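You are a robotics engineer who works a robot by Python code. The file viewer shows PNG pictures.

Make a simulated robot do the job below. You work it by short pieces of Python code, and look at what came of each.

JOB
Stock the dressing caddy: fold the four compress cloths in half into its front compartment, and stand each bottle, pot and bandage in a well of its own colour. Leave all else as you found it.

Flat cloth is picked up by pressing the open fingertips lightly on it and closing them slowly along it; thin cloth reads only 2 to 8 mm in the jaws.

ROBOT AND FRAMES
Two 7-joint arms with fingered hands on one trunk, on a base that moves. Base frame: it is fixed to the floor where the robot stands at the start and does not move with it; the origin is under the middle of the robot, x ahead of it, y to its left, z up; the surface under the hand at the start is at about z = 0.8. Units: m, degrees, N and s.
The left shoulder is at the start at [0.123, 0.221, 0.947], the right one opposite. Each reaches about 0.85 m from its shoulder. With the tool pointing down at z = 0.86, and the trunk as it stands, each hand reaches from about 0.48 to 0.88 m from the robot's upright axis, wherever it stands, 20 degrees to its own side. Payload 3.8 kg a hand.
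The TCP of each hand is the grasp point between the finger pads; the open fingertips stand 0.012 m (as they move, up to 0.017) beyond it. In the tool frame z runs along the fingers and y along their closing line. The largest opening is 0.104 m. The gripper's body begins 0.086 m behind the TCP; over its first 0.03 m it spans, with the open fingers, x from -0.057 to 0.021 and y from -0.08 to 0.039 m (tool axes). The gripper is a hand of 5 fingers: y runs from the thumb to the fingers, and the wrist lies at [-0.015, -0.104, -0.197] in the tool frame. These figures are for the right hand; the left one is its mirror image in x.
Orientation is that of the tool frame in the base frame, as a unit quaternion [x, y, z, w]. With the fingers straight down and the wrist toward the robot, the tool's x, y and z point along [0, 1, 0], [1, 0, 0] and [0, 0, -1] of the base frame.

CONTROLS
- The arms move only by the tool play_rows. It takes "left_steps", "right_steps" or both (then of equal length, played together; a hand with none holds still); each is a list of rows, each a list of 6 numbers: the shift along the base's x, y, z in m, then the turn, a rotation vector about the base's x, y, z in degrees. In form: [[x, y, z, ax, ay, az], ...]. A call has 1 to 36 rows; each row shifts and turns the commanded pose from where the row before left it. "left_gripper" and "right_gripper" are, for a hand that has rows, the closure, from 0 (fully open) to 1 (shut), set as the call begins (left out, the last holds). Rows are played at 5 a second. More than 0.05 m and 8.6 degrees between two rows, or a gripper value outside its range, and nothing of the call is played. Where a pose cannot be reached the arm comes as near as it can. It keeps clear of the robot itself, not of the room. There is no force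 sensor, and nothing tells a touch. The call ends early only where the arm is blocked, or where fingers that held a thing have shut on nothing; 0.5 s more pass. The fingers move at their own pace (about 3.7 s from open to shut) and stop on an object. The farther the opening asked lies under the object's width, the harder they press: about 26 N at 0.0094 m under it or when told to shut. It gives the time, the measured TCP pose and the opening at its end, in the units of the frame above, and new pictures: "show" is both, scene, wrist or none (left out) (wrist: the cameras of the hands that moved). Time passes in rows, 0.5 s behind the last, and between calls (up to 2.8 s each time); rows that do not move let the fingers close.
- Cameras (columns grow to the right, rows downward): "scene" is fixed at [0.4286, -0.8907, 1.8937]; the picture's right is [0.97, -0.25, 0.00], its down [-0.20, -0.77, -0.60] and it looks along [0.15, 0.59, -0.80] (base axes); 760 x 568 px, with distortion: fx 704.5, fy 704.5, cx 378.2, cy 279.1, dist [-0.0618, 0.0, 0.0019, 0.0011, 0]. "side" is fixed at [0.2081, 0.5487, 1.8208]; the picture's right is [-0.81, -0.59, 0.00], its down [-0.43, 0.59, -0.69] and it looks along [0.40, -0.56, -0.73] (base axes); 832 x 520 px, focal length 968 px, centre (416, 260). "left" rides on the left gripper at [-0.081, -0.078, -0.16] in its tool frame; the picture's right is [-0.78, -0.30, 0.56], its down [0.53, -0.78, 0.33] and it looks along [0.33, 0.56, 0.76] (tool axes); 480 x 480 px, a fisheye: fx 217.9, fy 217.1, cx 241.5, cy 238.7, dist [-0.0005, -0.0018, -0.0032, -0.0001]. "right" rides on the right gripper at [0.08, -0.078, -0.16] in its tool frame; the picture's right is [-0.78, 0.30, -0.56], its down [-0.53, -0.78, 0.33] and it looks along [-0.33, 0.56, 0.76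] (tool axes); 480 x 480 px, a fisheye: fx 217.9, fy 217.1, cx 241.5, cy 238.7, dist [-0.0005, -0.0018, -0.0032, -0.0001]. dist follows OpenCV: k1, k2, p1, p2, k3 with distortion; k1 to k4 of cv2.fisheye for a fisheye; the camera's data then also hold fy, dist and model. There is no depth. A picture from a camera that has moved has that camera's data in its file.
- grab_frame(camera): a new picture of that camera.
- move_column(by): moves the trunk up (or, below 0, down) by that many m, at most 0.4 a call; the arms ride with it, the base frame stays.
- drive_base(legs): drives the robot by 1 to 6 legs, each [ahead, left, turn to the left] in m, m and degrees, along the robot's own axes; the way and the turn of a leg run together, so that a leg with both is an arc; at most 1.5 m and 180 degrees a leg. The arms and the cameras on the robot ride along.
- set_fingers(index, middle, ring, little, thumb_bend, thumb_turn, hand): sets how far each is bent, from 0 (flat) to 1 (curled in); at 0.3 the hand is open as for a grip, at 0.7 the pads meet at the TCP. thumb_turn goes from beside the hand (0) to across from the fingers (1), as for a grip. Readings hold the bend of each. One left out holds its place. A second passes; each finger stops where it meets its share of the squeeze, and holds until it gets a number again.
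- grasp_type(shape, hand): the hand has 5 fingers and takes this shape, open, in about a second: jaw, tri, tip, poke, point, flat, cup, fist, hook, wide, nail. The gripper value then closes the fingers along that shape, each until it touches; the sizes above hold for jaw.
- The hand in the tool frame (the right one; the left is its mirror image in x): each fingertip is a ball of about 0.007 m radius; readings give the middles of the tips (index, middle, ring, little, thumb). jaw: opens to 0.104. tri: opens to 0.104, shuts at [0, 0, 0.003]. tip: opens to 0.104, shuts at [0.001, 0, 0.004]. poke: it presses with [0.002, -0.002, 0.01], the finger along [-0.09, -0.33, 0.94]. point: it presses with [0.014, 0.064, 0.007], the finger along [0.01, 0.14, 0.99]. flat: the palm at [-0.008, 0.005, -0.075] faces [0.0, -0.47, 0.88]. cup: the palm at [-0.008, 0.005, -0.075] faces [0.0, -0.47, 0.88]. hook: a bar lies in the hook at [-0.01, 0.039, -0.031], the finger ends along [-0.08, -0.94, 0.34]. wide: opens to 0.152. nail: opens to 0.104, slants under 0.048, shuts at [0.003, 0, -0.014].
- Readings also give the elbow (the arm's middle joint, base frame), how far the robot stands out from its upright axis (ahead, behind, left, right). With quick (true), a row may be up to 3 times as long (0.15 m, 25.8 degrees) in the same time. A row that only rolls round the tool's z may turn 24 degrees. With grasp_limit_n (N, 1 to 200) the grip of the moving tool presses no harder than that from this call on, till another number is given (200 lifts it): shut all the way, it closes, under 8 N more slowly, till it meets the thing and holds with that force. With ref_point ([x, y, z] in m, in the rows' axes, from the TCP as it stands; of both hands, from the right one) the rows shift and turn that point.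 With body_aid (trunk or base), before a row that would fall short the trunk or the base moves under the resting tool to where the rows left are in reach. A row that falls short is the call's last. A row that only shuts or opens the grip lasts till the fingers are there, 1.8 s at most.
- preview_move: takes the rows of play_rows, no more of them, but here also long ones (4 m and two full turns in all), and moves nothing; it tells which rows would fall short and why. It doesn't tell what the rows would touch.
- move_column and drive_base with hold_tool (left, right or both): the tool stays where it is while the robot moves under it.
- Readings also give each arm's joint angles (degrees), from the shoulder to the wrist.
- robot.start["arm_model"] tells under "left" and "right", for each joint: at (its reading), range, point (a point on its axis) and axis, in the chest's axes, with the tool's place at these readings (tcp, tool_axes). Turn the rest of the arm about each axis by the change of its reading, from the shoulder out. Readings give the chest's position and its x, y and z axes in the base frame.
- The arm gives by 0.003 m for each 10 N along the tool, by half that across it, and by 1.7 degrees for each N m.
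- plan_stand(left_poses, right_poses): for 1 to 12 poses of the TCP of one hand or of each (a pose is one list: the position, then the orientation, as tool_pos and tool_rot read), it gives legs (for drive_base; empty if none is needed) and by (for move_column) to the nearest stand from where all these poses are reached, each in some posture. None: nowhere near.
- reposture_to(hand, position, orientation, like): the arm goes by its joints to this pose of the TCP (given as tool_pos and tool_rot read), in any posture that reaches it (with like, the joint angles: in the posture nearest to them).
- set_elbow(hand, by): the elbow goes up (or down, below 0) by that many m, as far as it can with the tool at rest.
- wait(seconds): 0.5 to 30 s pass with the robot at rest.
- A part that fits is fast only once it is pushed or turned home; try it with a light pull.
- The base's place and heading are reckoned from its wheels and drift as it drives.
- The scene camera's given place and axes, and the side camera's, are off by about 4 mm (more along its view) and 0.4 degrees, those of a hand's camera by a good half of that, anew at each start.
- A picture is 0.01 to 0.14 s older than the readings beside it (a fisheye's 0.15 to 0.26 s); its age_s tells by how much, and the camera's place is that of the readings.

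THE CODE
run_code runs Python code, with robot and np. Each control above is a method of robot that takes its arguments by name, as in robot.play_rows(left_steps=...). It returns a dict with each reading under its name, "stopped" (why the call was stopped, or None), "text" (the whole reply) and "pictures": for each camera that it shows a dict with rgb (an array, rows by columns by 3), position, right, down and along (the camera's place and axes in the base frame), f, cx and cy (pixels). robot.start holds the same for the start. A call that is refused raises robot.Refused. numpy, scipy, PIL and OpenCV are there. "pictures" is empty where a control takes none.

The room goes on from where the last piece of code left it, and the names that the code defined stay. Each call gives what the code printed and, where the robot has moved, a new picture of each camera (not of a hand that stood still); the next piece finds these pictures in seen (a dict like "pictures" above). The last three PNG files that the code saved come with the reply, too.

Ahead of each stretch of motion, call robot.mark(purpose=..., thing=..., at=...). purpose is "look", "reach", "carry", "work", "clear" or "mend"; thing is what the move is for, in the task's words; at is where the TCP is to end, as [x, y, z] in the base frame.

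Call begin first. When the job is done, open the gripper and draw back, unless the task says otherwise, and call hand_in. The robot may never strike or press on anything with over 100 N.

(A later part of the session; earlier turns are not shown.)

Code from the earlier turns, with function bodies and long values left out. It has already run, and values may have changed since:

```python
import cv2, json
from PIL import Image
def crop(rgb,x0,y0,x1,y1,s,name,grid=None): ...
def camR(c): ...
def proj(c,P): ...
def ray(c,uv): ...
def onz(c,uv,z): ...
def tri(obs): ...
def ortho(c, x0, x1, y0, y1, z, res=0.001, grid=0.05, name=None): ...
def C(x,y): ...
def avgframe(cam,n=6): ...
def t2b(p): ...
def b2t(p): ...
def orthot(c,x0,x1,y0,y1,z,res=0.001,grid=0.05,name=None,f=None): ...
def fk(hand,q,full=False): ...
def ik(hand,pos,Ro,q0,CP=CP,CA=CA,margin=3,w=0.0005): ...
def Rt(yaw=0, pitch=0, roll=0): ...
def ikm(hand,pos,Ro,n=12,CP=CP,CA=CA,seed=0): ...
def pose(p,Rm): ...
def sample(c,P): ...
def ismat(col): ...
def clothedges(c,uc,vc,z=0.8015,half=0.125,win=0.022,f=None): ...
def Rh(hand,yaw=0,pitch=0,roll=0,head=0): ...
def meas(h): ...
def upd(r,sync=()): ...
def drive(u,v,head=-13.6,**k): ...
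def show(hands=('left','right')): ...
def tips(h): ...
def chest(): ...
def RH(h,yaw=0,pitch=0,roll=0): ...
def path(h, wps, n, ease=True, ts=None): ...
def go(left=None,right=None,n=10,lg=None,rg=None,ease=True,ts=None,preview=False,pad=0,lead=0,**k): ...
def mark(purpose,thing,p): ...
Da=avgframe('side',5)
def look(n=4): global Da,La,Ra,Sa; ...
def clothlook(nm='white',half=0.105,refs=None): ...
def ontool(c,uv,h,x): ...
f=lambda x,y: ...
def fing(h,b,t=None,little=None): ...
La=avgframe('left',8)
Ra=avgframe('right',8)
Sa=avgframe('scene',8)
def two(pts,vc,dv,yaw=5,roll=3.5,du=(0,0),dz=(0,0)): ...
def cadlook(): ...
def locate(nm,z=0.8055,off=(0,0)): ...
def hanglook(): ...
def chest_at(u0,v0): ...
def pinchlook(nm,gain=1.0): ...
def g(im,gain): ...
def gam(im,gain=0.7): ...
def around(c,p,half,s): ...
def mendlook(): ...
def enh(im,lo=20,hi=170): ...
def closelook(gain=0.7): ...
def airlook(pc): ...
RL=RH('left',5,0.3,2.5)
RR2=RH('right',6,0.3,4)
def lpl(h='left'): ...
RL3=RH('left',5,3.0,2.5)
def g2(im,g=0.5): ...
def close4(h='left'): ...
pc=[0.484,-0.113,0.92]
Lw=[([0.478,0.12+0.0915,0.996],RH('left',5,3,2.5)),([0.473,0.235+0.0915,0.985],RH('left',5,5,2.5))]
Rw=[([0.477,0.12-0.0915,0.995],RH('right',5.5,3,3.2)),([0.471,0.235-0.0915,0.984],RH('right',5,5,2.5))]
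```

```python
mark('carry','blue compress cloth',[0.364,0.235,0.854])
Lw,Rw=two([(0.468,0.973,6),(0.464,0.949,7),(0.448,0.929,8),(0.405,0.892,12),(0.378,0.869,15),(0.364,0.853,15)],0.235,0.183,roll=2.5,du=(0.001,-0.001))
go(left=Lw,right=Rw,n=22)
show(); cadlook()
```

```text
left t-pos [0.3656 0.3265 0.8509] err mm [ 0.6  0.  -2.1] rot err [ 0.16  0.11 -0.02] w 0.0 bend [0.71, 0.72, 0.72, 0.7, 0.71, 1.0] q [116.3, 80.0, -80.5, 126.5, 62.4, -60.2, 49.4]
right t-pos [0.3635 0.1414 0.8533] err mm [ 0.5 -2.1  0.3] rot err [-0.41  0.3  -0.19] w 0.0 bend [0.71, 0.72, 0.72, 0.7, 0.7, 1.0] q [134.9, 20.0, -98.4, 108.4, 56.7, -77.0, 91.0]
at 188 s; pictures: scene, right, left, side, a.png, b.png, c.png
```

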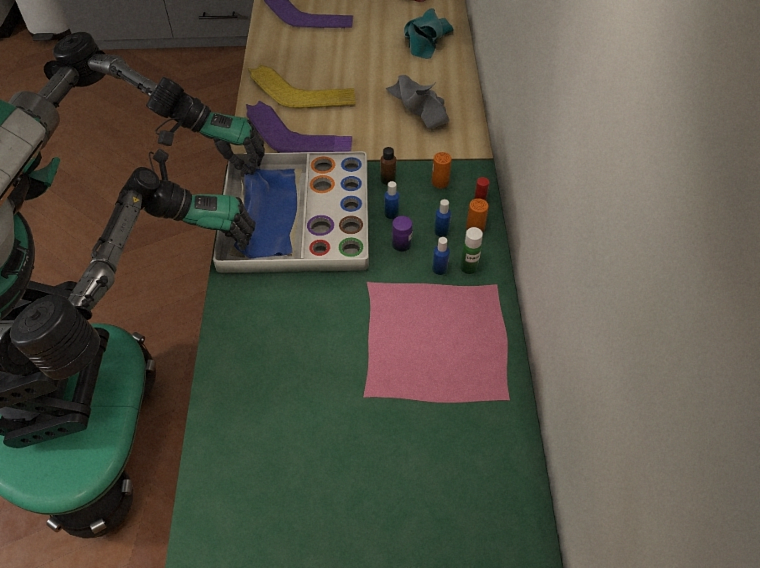

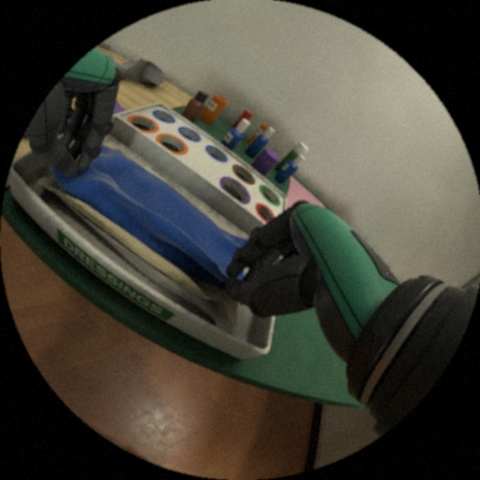

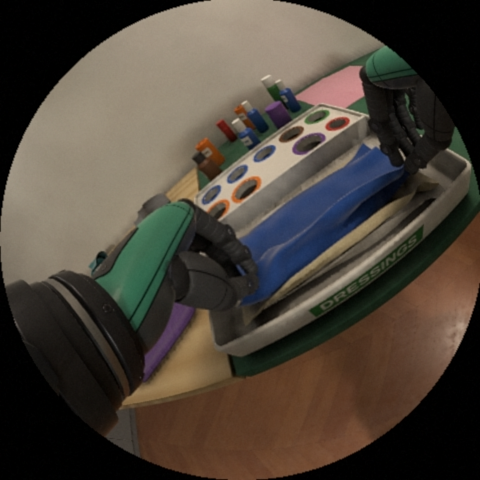

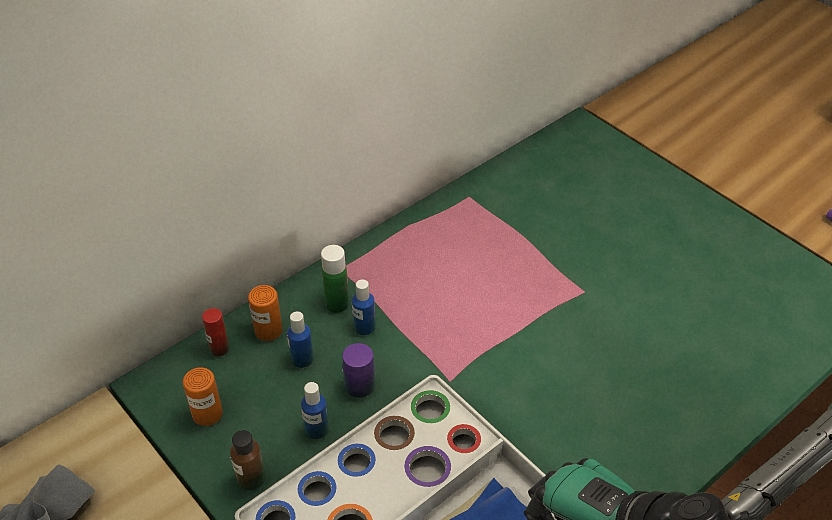

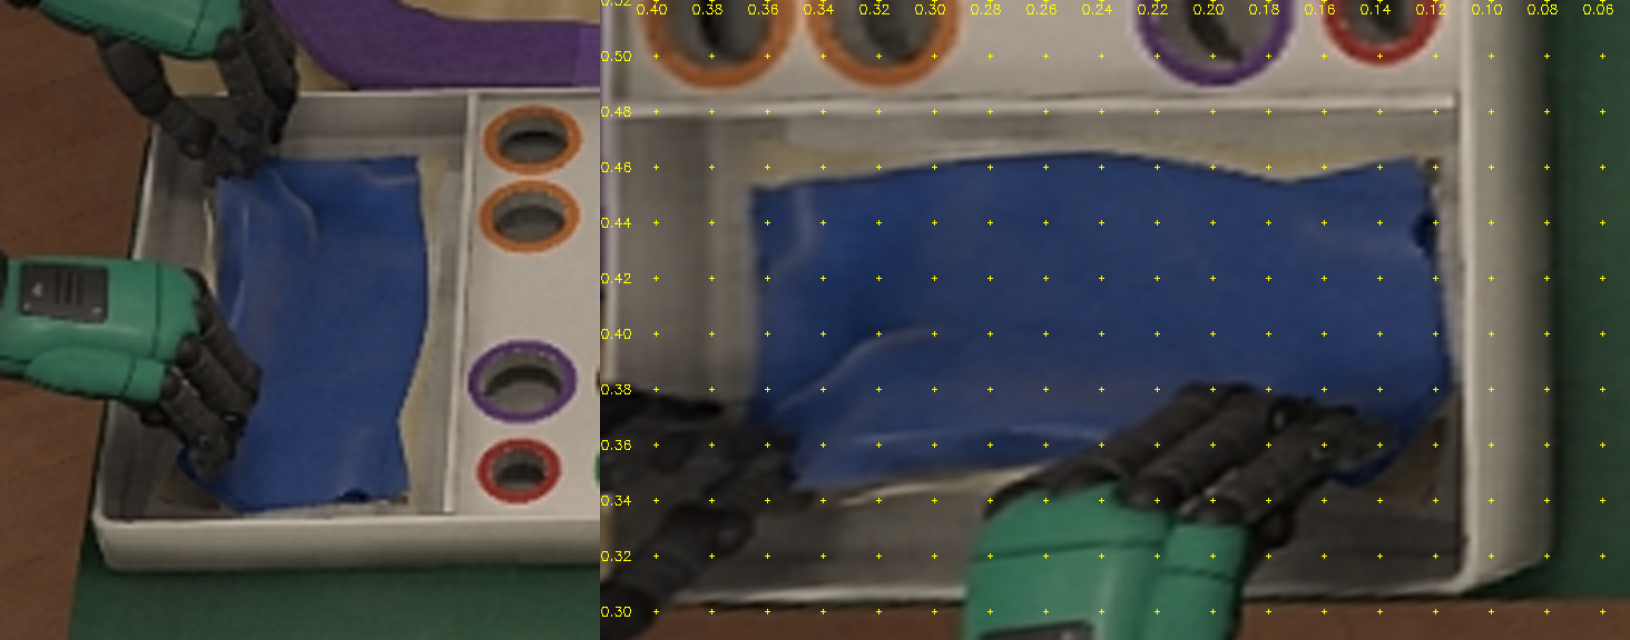

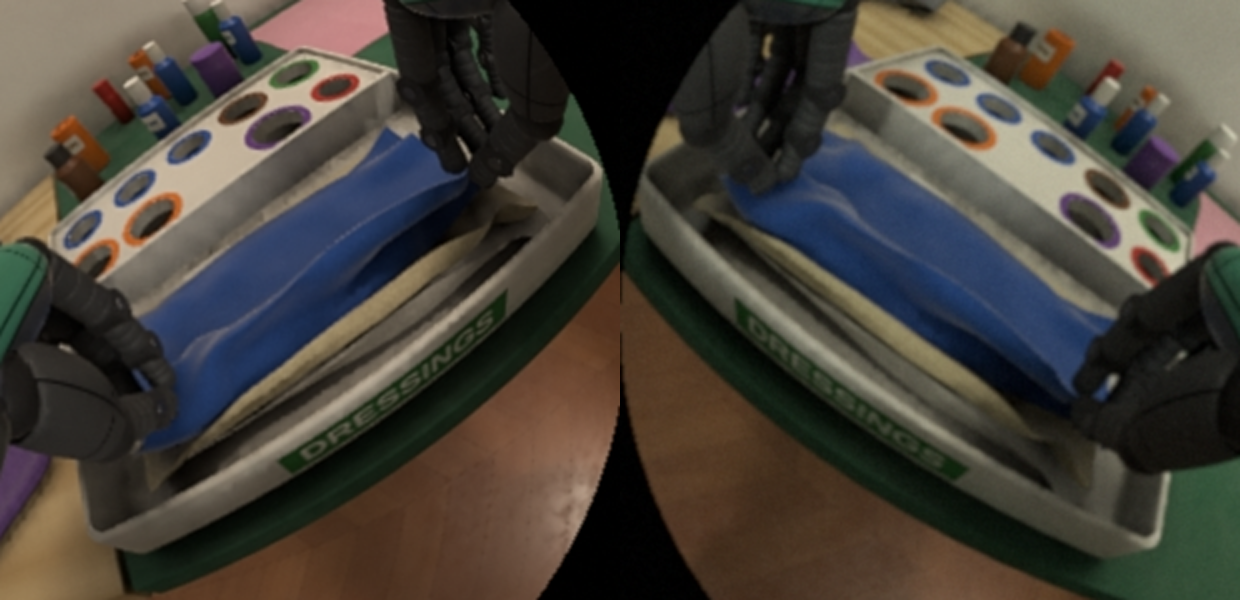

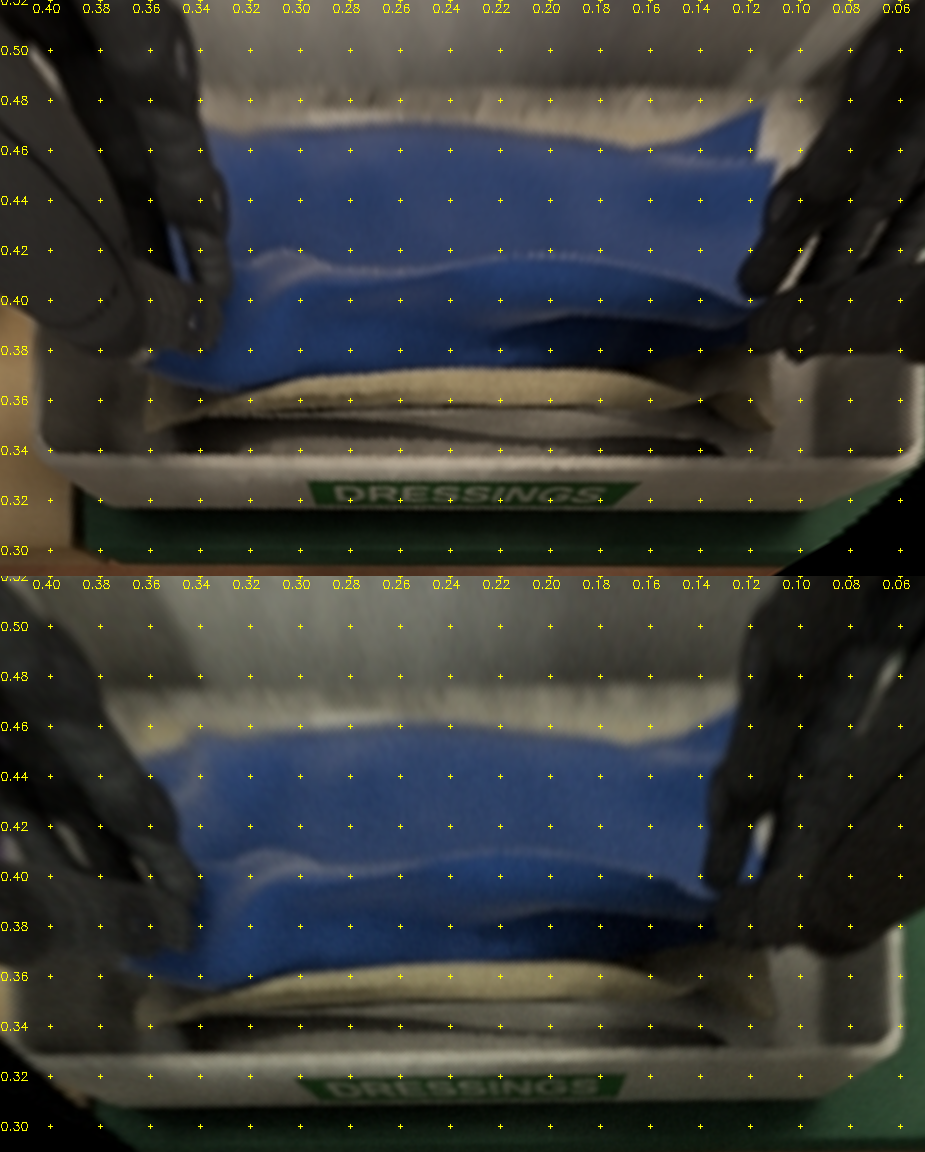

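```python
mark('clear','blue compress cloth',[0.496,-0.086,0.92])
Lw,Rw=two([(0.364,0.853,15)],0.235,0.183,roll=2.5,du=(0.001,-0.001))
go(left=Lw,right=Rw,n=1,lg=0.8,rg=0.8)
Lw=[([0.367,0.3265,0.881],RH('left',5,13,2.5)),([0.41,0.305,0.925],RH('left',5,9,2.5))]
Rw=[([0.365,0.1435,0.881],RH('right',5,13,2.5)),([0.41,0.12,0.925],RH('right',5,9,2.5))]
go(left=Lw,right=Rw,n=7)
show(); cadlook()
```

```text
left t-pos [0.4101 0.3052 0.9233] err mm [ 0.1  0.2 -1.7] rot err [-0.12 -0.14 -0.16] w 0.0215 bend [0.62, 0.62, 0.62, 0.62, 0.62, 1.0] q [126.3, 63.7, -79.5, 108.0, 74.2, -72.1, 42.3]
right t-pos [0.4105 0.1179 0.9249] err mm [ 0.5 -2.1 -0.1] rot err [-0.13  0.14 -0.06] w 0.0215 bend [0.62, 0.62, 0.62, 0.62, 0.62, 1.0] q [138.1, 20.5, -93.0, 92.7, 71.2, -75.6, 71.9]
at 191 s; pictures: scene, right, left, side, a.png, b.png, c.png
```

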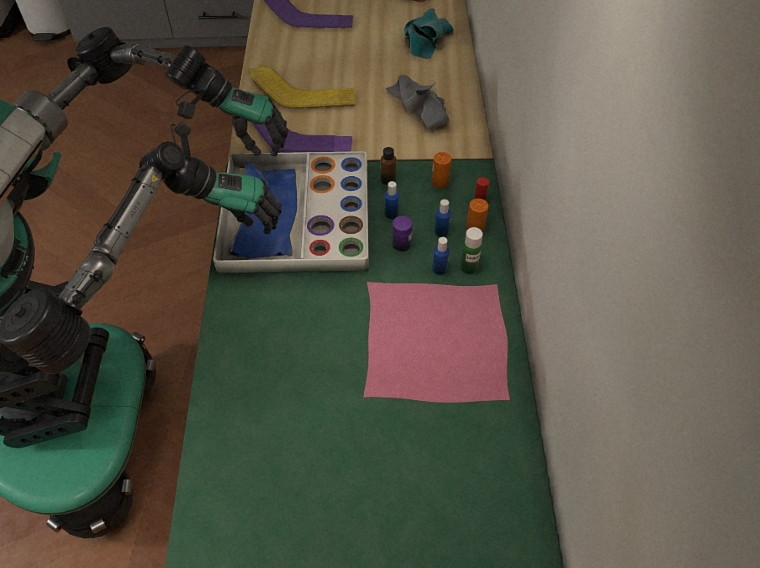

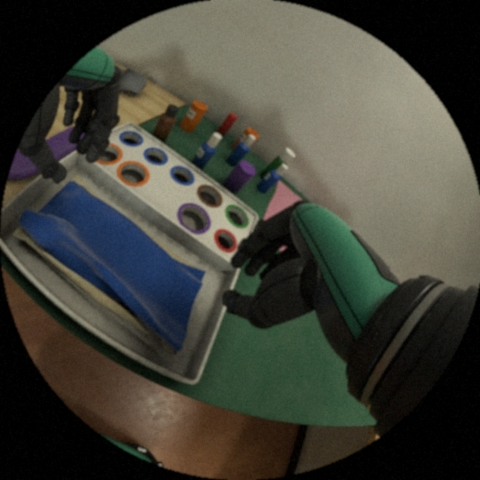

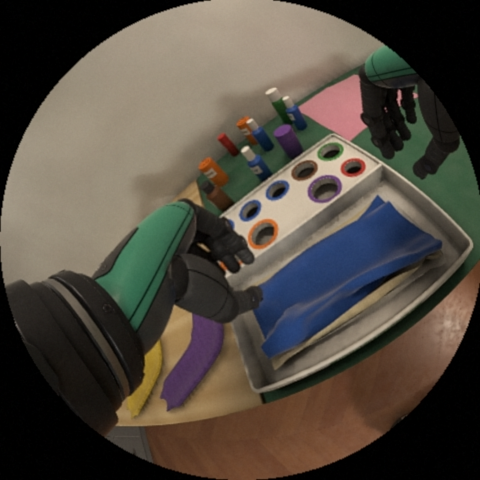

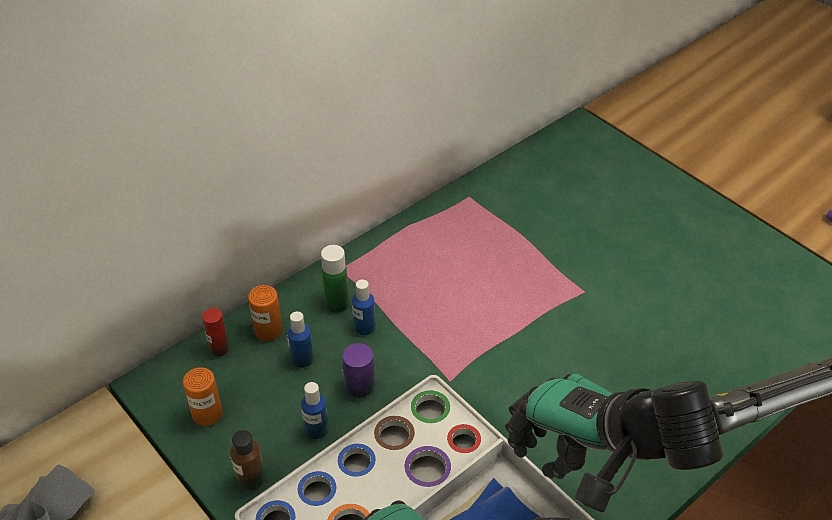

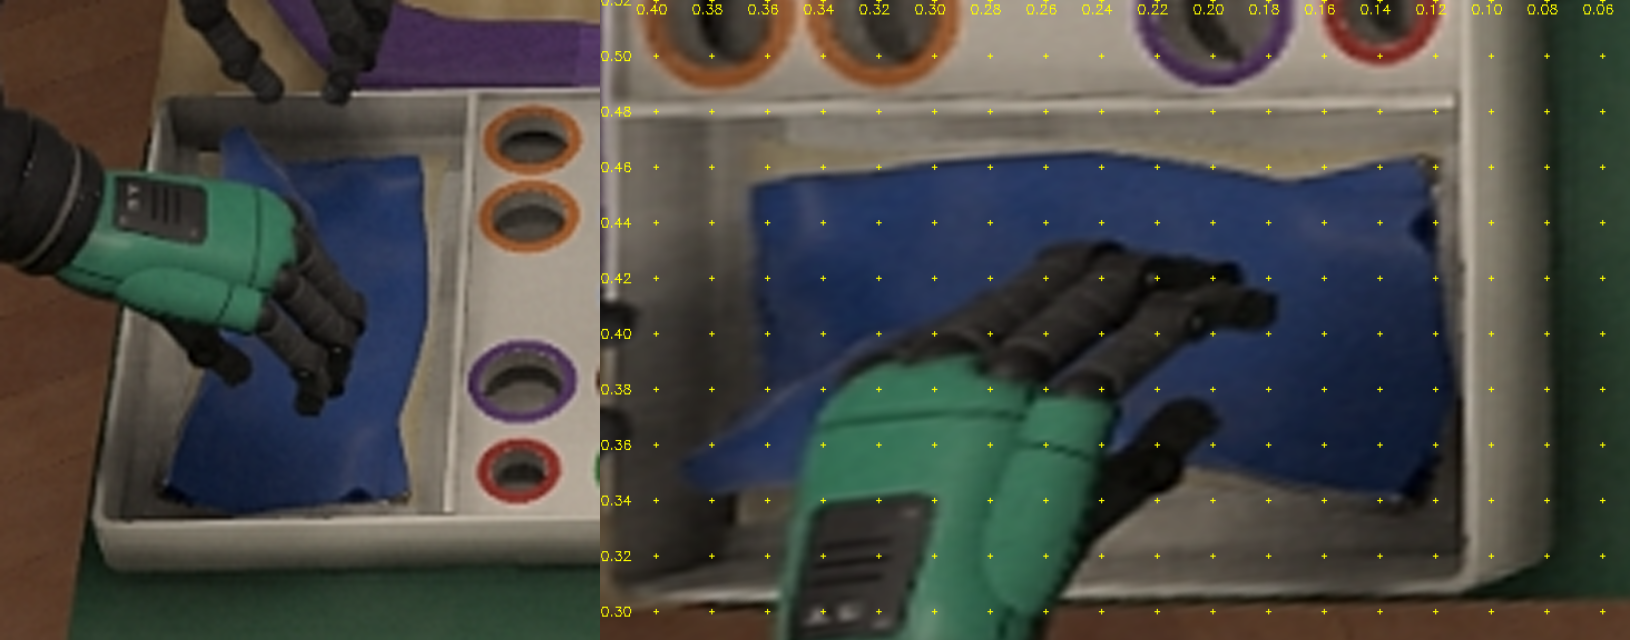

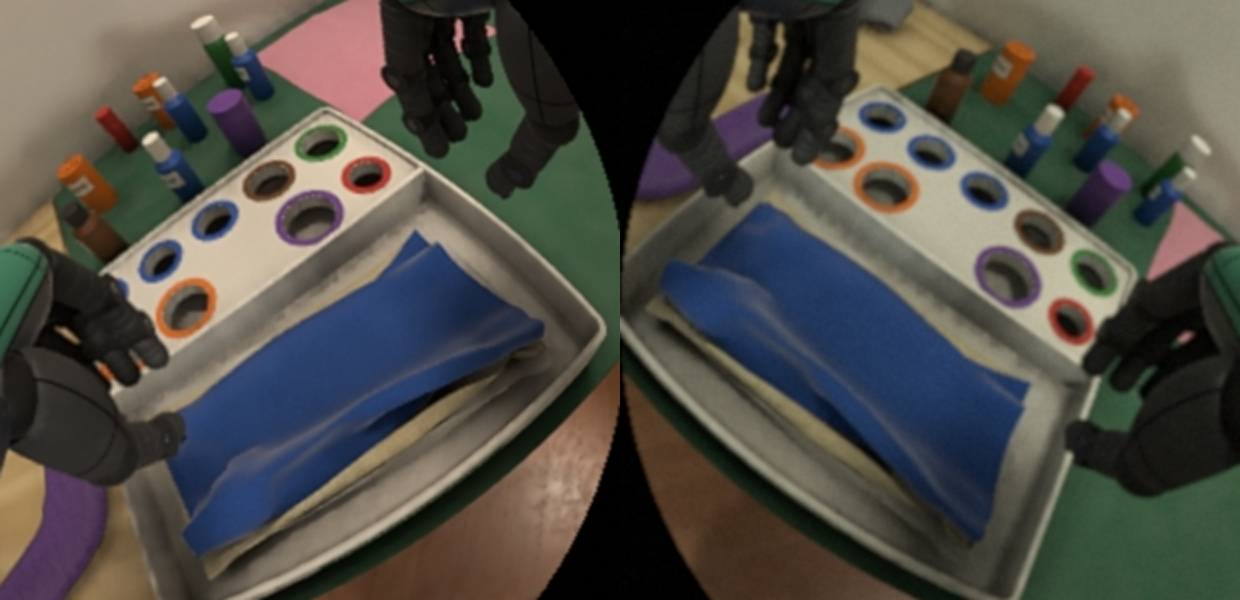

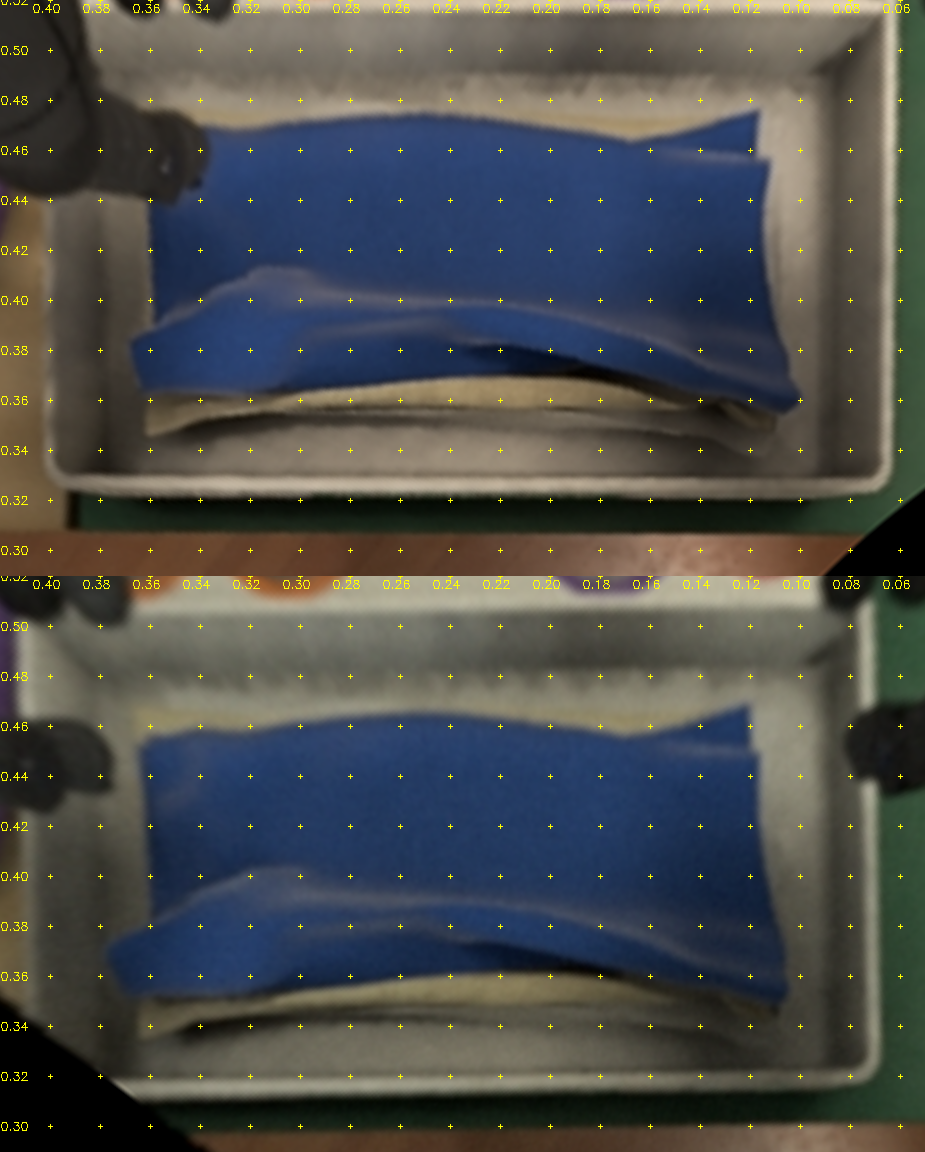

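```python
look(10)
Image.fromarray(g2(crop(La['rgb'],240,280,360,380,8,'t.png'),0.6)).save('a.png')
Image.fromarray(g2(crop(Ra['rgb'],0,170,130,290,7,'t.png'),0.6)).save('b.png')
Image.fromarray(g2(crop(Sa['rgb'],220,145,310,205,12,'t.png'),0.6)).save('c.png')
```

```text
at 191 s; pictures: b.png, t.png, c.png
```

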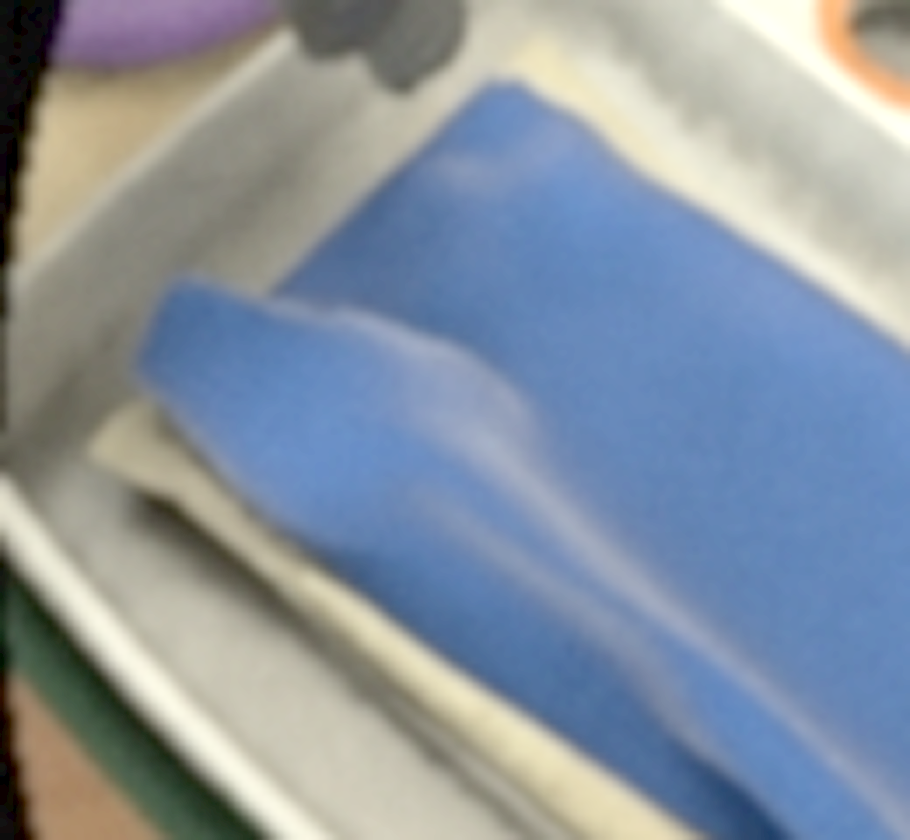

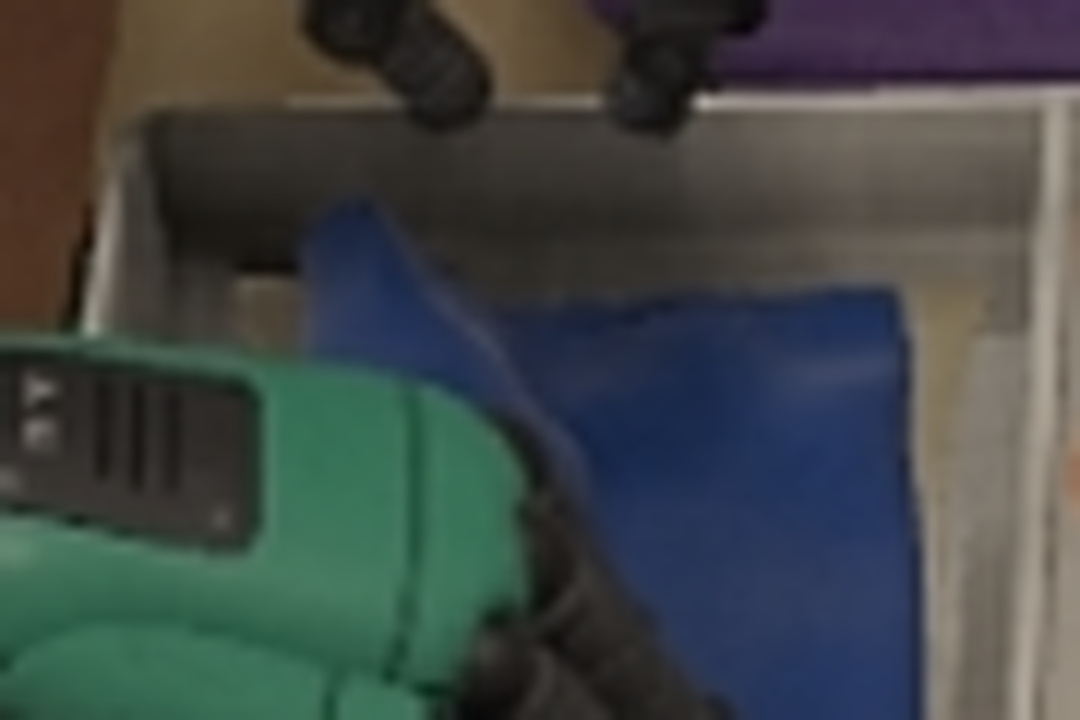

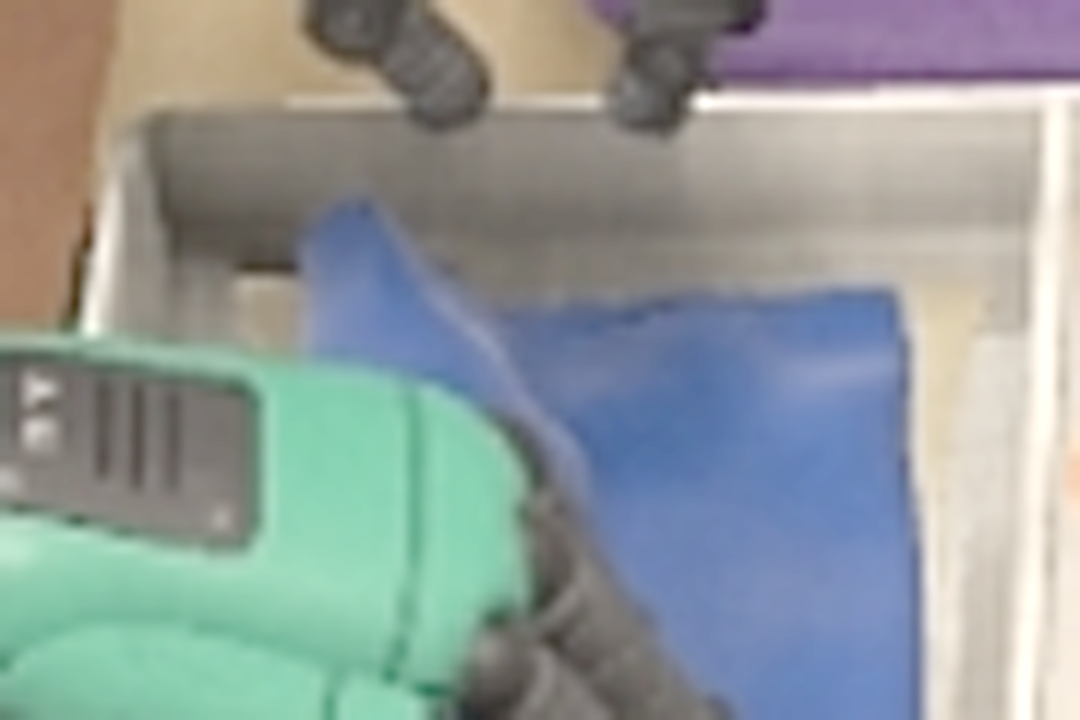

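```python
for nm,obs in dict(tip=[(Sa,(220+365/12-0.5,145+203/12-0.5)),(Ra,(185/7-0.5,170+278/7-0.5))],
                   low=[(Sa,(220+303/12-0.5,145+243/12-0.5)),(Ra,(140/7-0.5,170+362/7-0.5))],
                   hump=[(Sa,(220+575/12-0.5,145+460/12-0.5)),(Ra,(500/7-0.5,170+375/7-0.5))],
                   farcorner=[(Sa,(220+895/12-0.5,145+292/12-0.5)),(Ra,(500/7-0.5,170+82/7-0.5))],
                   cream=[(Sa,(220+240/12-0.5,145+278/12-0.5)),(Ra,(90/7-0.5,170+452/7-0.5))]).items():
    P,e=tri(obs); print(nm,b2t(P).round(4),e)
A=g2(crop(La['rgb'],240,190,460,380,5,'t.png'),0.6); Image.fromarray(A).save('a.png')
```

```text
tip [0.3627 0.3493 0.8486] [ 0.  -0.1  0.   0.1]
low [0.3495 0.3517 0.8366] [ 0.  -0.1  0.   0. ]
hump [0.3998 0.3036 0.8252] [-0.7  1.2 -0.1 -0.8]
farcorner [0.4531 0.3635 0.8109] [-0.   0.1 -0.  -0.1]
cream [0.3344 0.3572 0.8212] [-0.3  0.5 -0.  -0.3]
at 191 s; pictures: t.png, a.png
```

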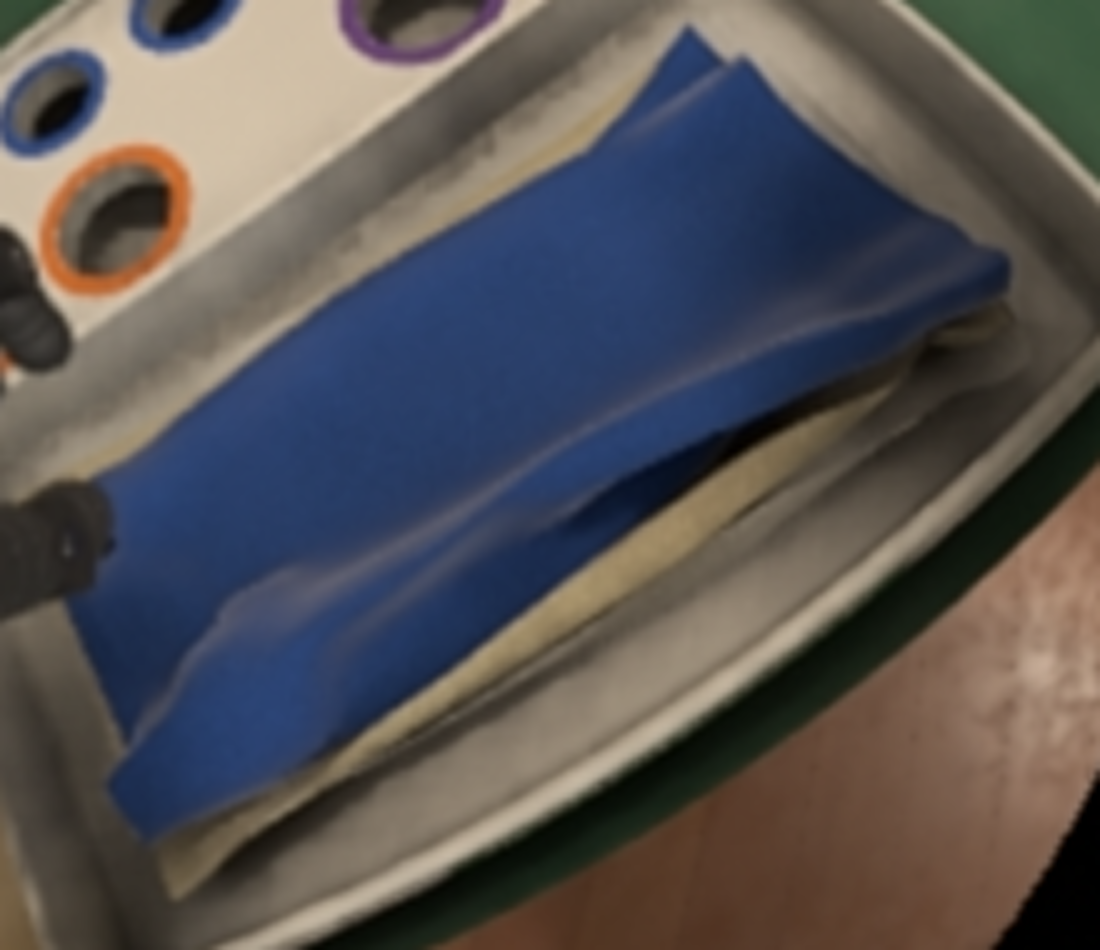

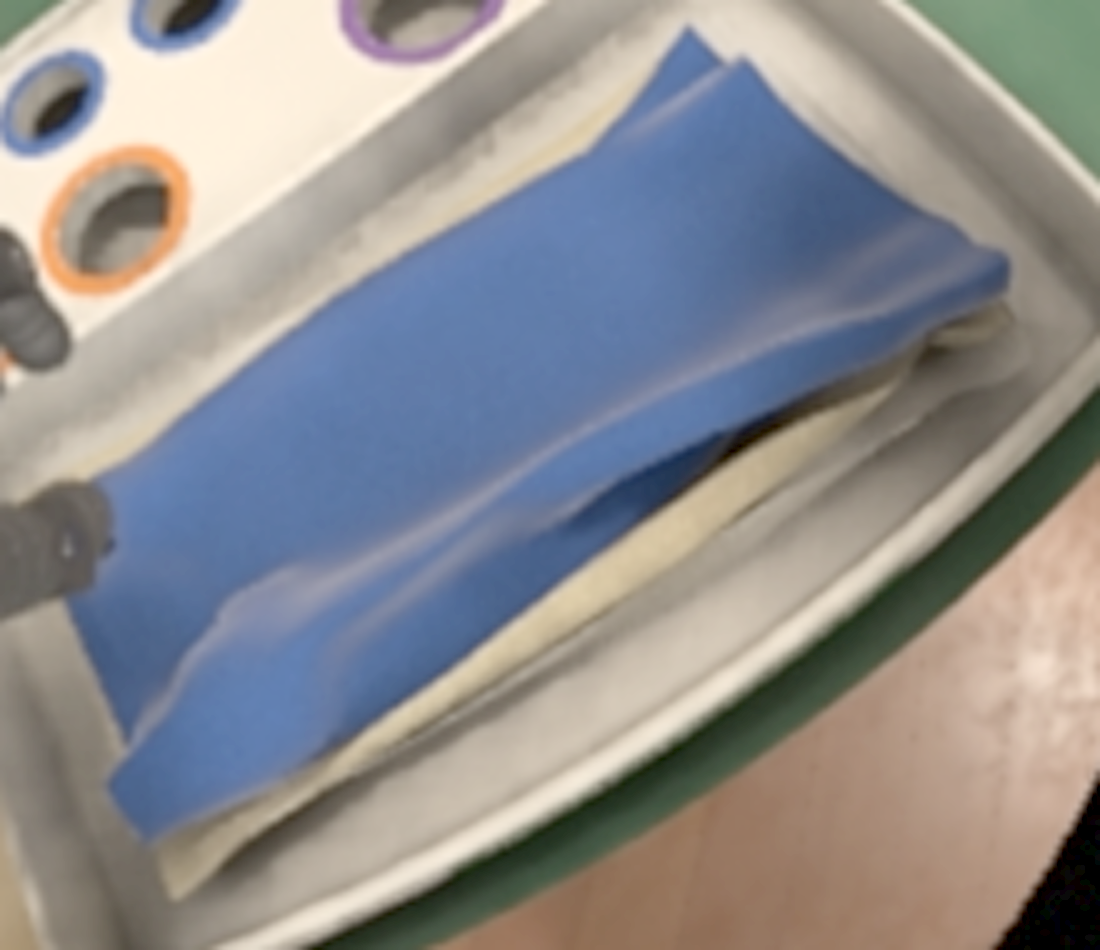

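```python
mark('work','blue compress cloth',[0.356,0.33,0.839])
R4=RH('left',5,4,2.5)
Lw=[([0.405,0.326,0.872],RH('left',5,6,2.5)),([0.396,0.33,0.843],R4),([0.378,0.33,0.839],R4),([0.356,0.33,0.839],R4),([0.355,0.33,0.858],R4),([0.385,0.315,0.91],RH('left',5,6,2.5))]
Rw=[([0.44,0.03,0.925],RH('right',5,6,3))]
go(left=Lw,right=Rw,n=20,preview=True)
```

```text
left max row [0.019 1.059]
right max row [0.007 0.216]
every row is in reach
left fingertips at the last pose, as now bent (base frame): [[0.463, 0.204, 0.907], [0.47, 0.22, 0.906], [0.475, 0.235, 0.909], [0.481, 0.251, 0.921], [0.432, 0.221, 0.904]]
right fingertips at the last pose, as now bent (base frame): [[0.453, -0.073, 0.923], [0.451, -0.09, 0.922], [0.448, -0.105, 0.926], [0.447, -0.122, 0.937], [0.417, -0.073, 0.92]]
at 191 s; pictures: scene, side
```

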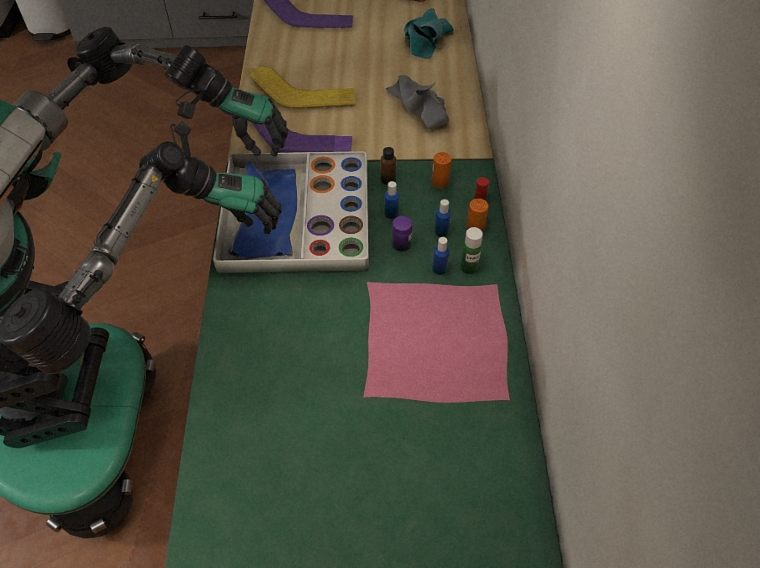

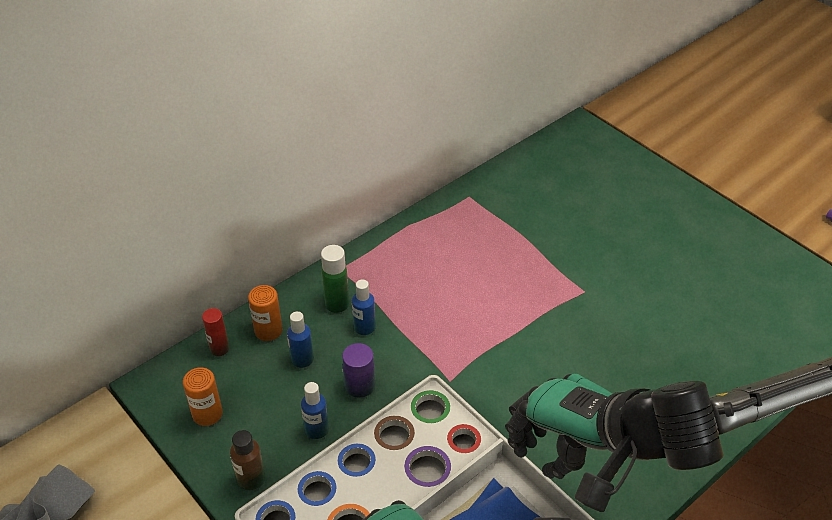

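```python
go(left=Lw[:4],right=[([0.425,0.085,0.925],RH('right',5,8,2.5))]*1,n=13,lg=0.96,ts=None)
show(); cadlook()
```

```text
left t-pos [0.3571 0.3292 0.8375] err mm [ 1.1 -0.8 -1.5] rot err [ 0.03  0.14 -0.21] w 0.0032 bend [0.68, 0.68, 0.68, 0.68, 0.69, 1.0] q [117.5, 75.5, -80.5, 120.5, 72.3, -68.5, 43.8]
right t-pos [0.4257 0.0834 0.9251] err mm [ 0.7 -1.6  0.1] rot err [-0.02 -0.03  0.05] w 0.0215 bend [0.62, 0.62, 0.62, 0.62, 0.62, 1.0] q [136.9, 25.3, -92.4, 92.6, 71.8, -74.5, 67.2]
at 195 s; pictures: scene, right, left, side, a.png, b.png, c.png
```

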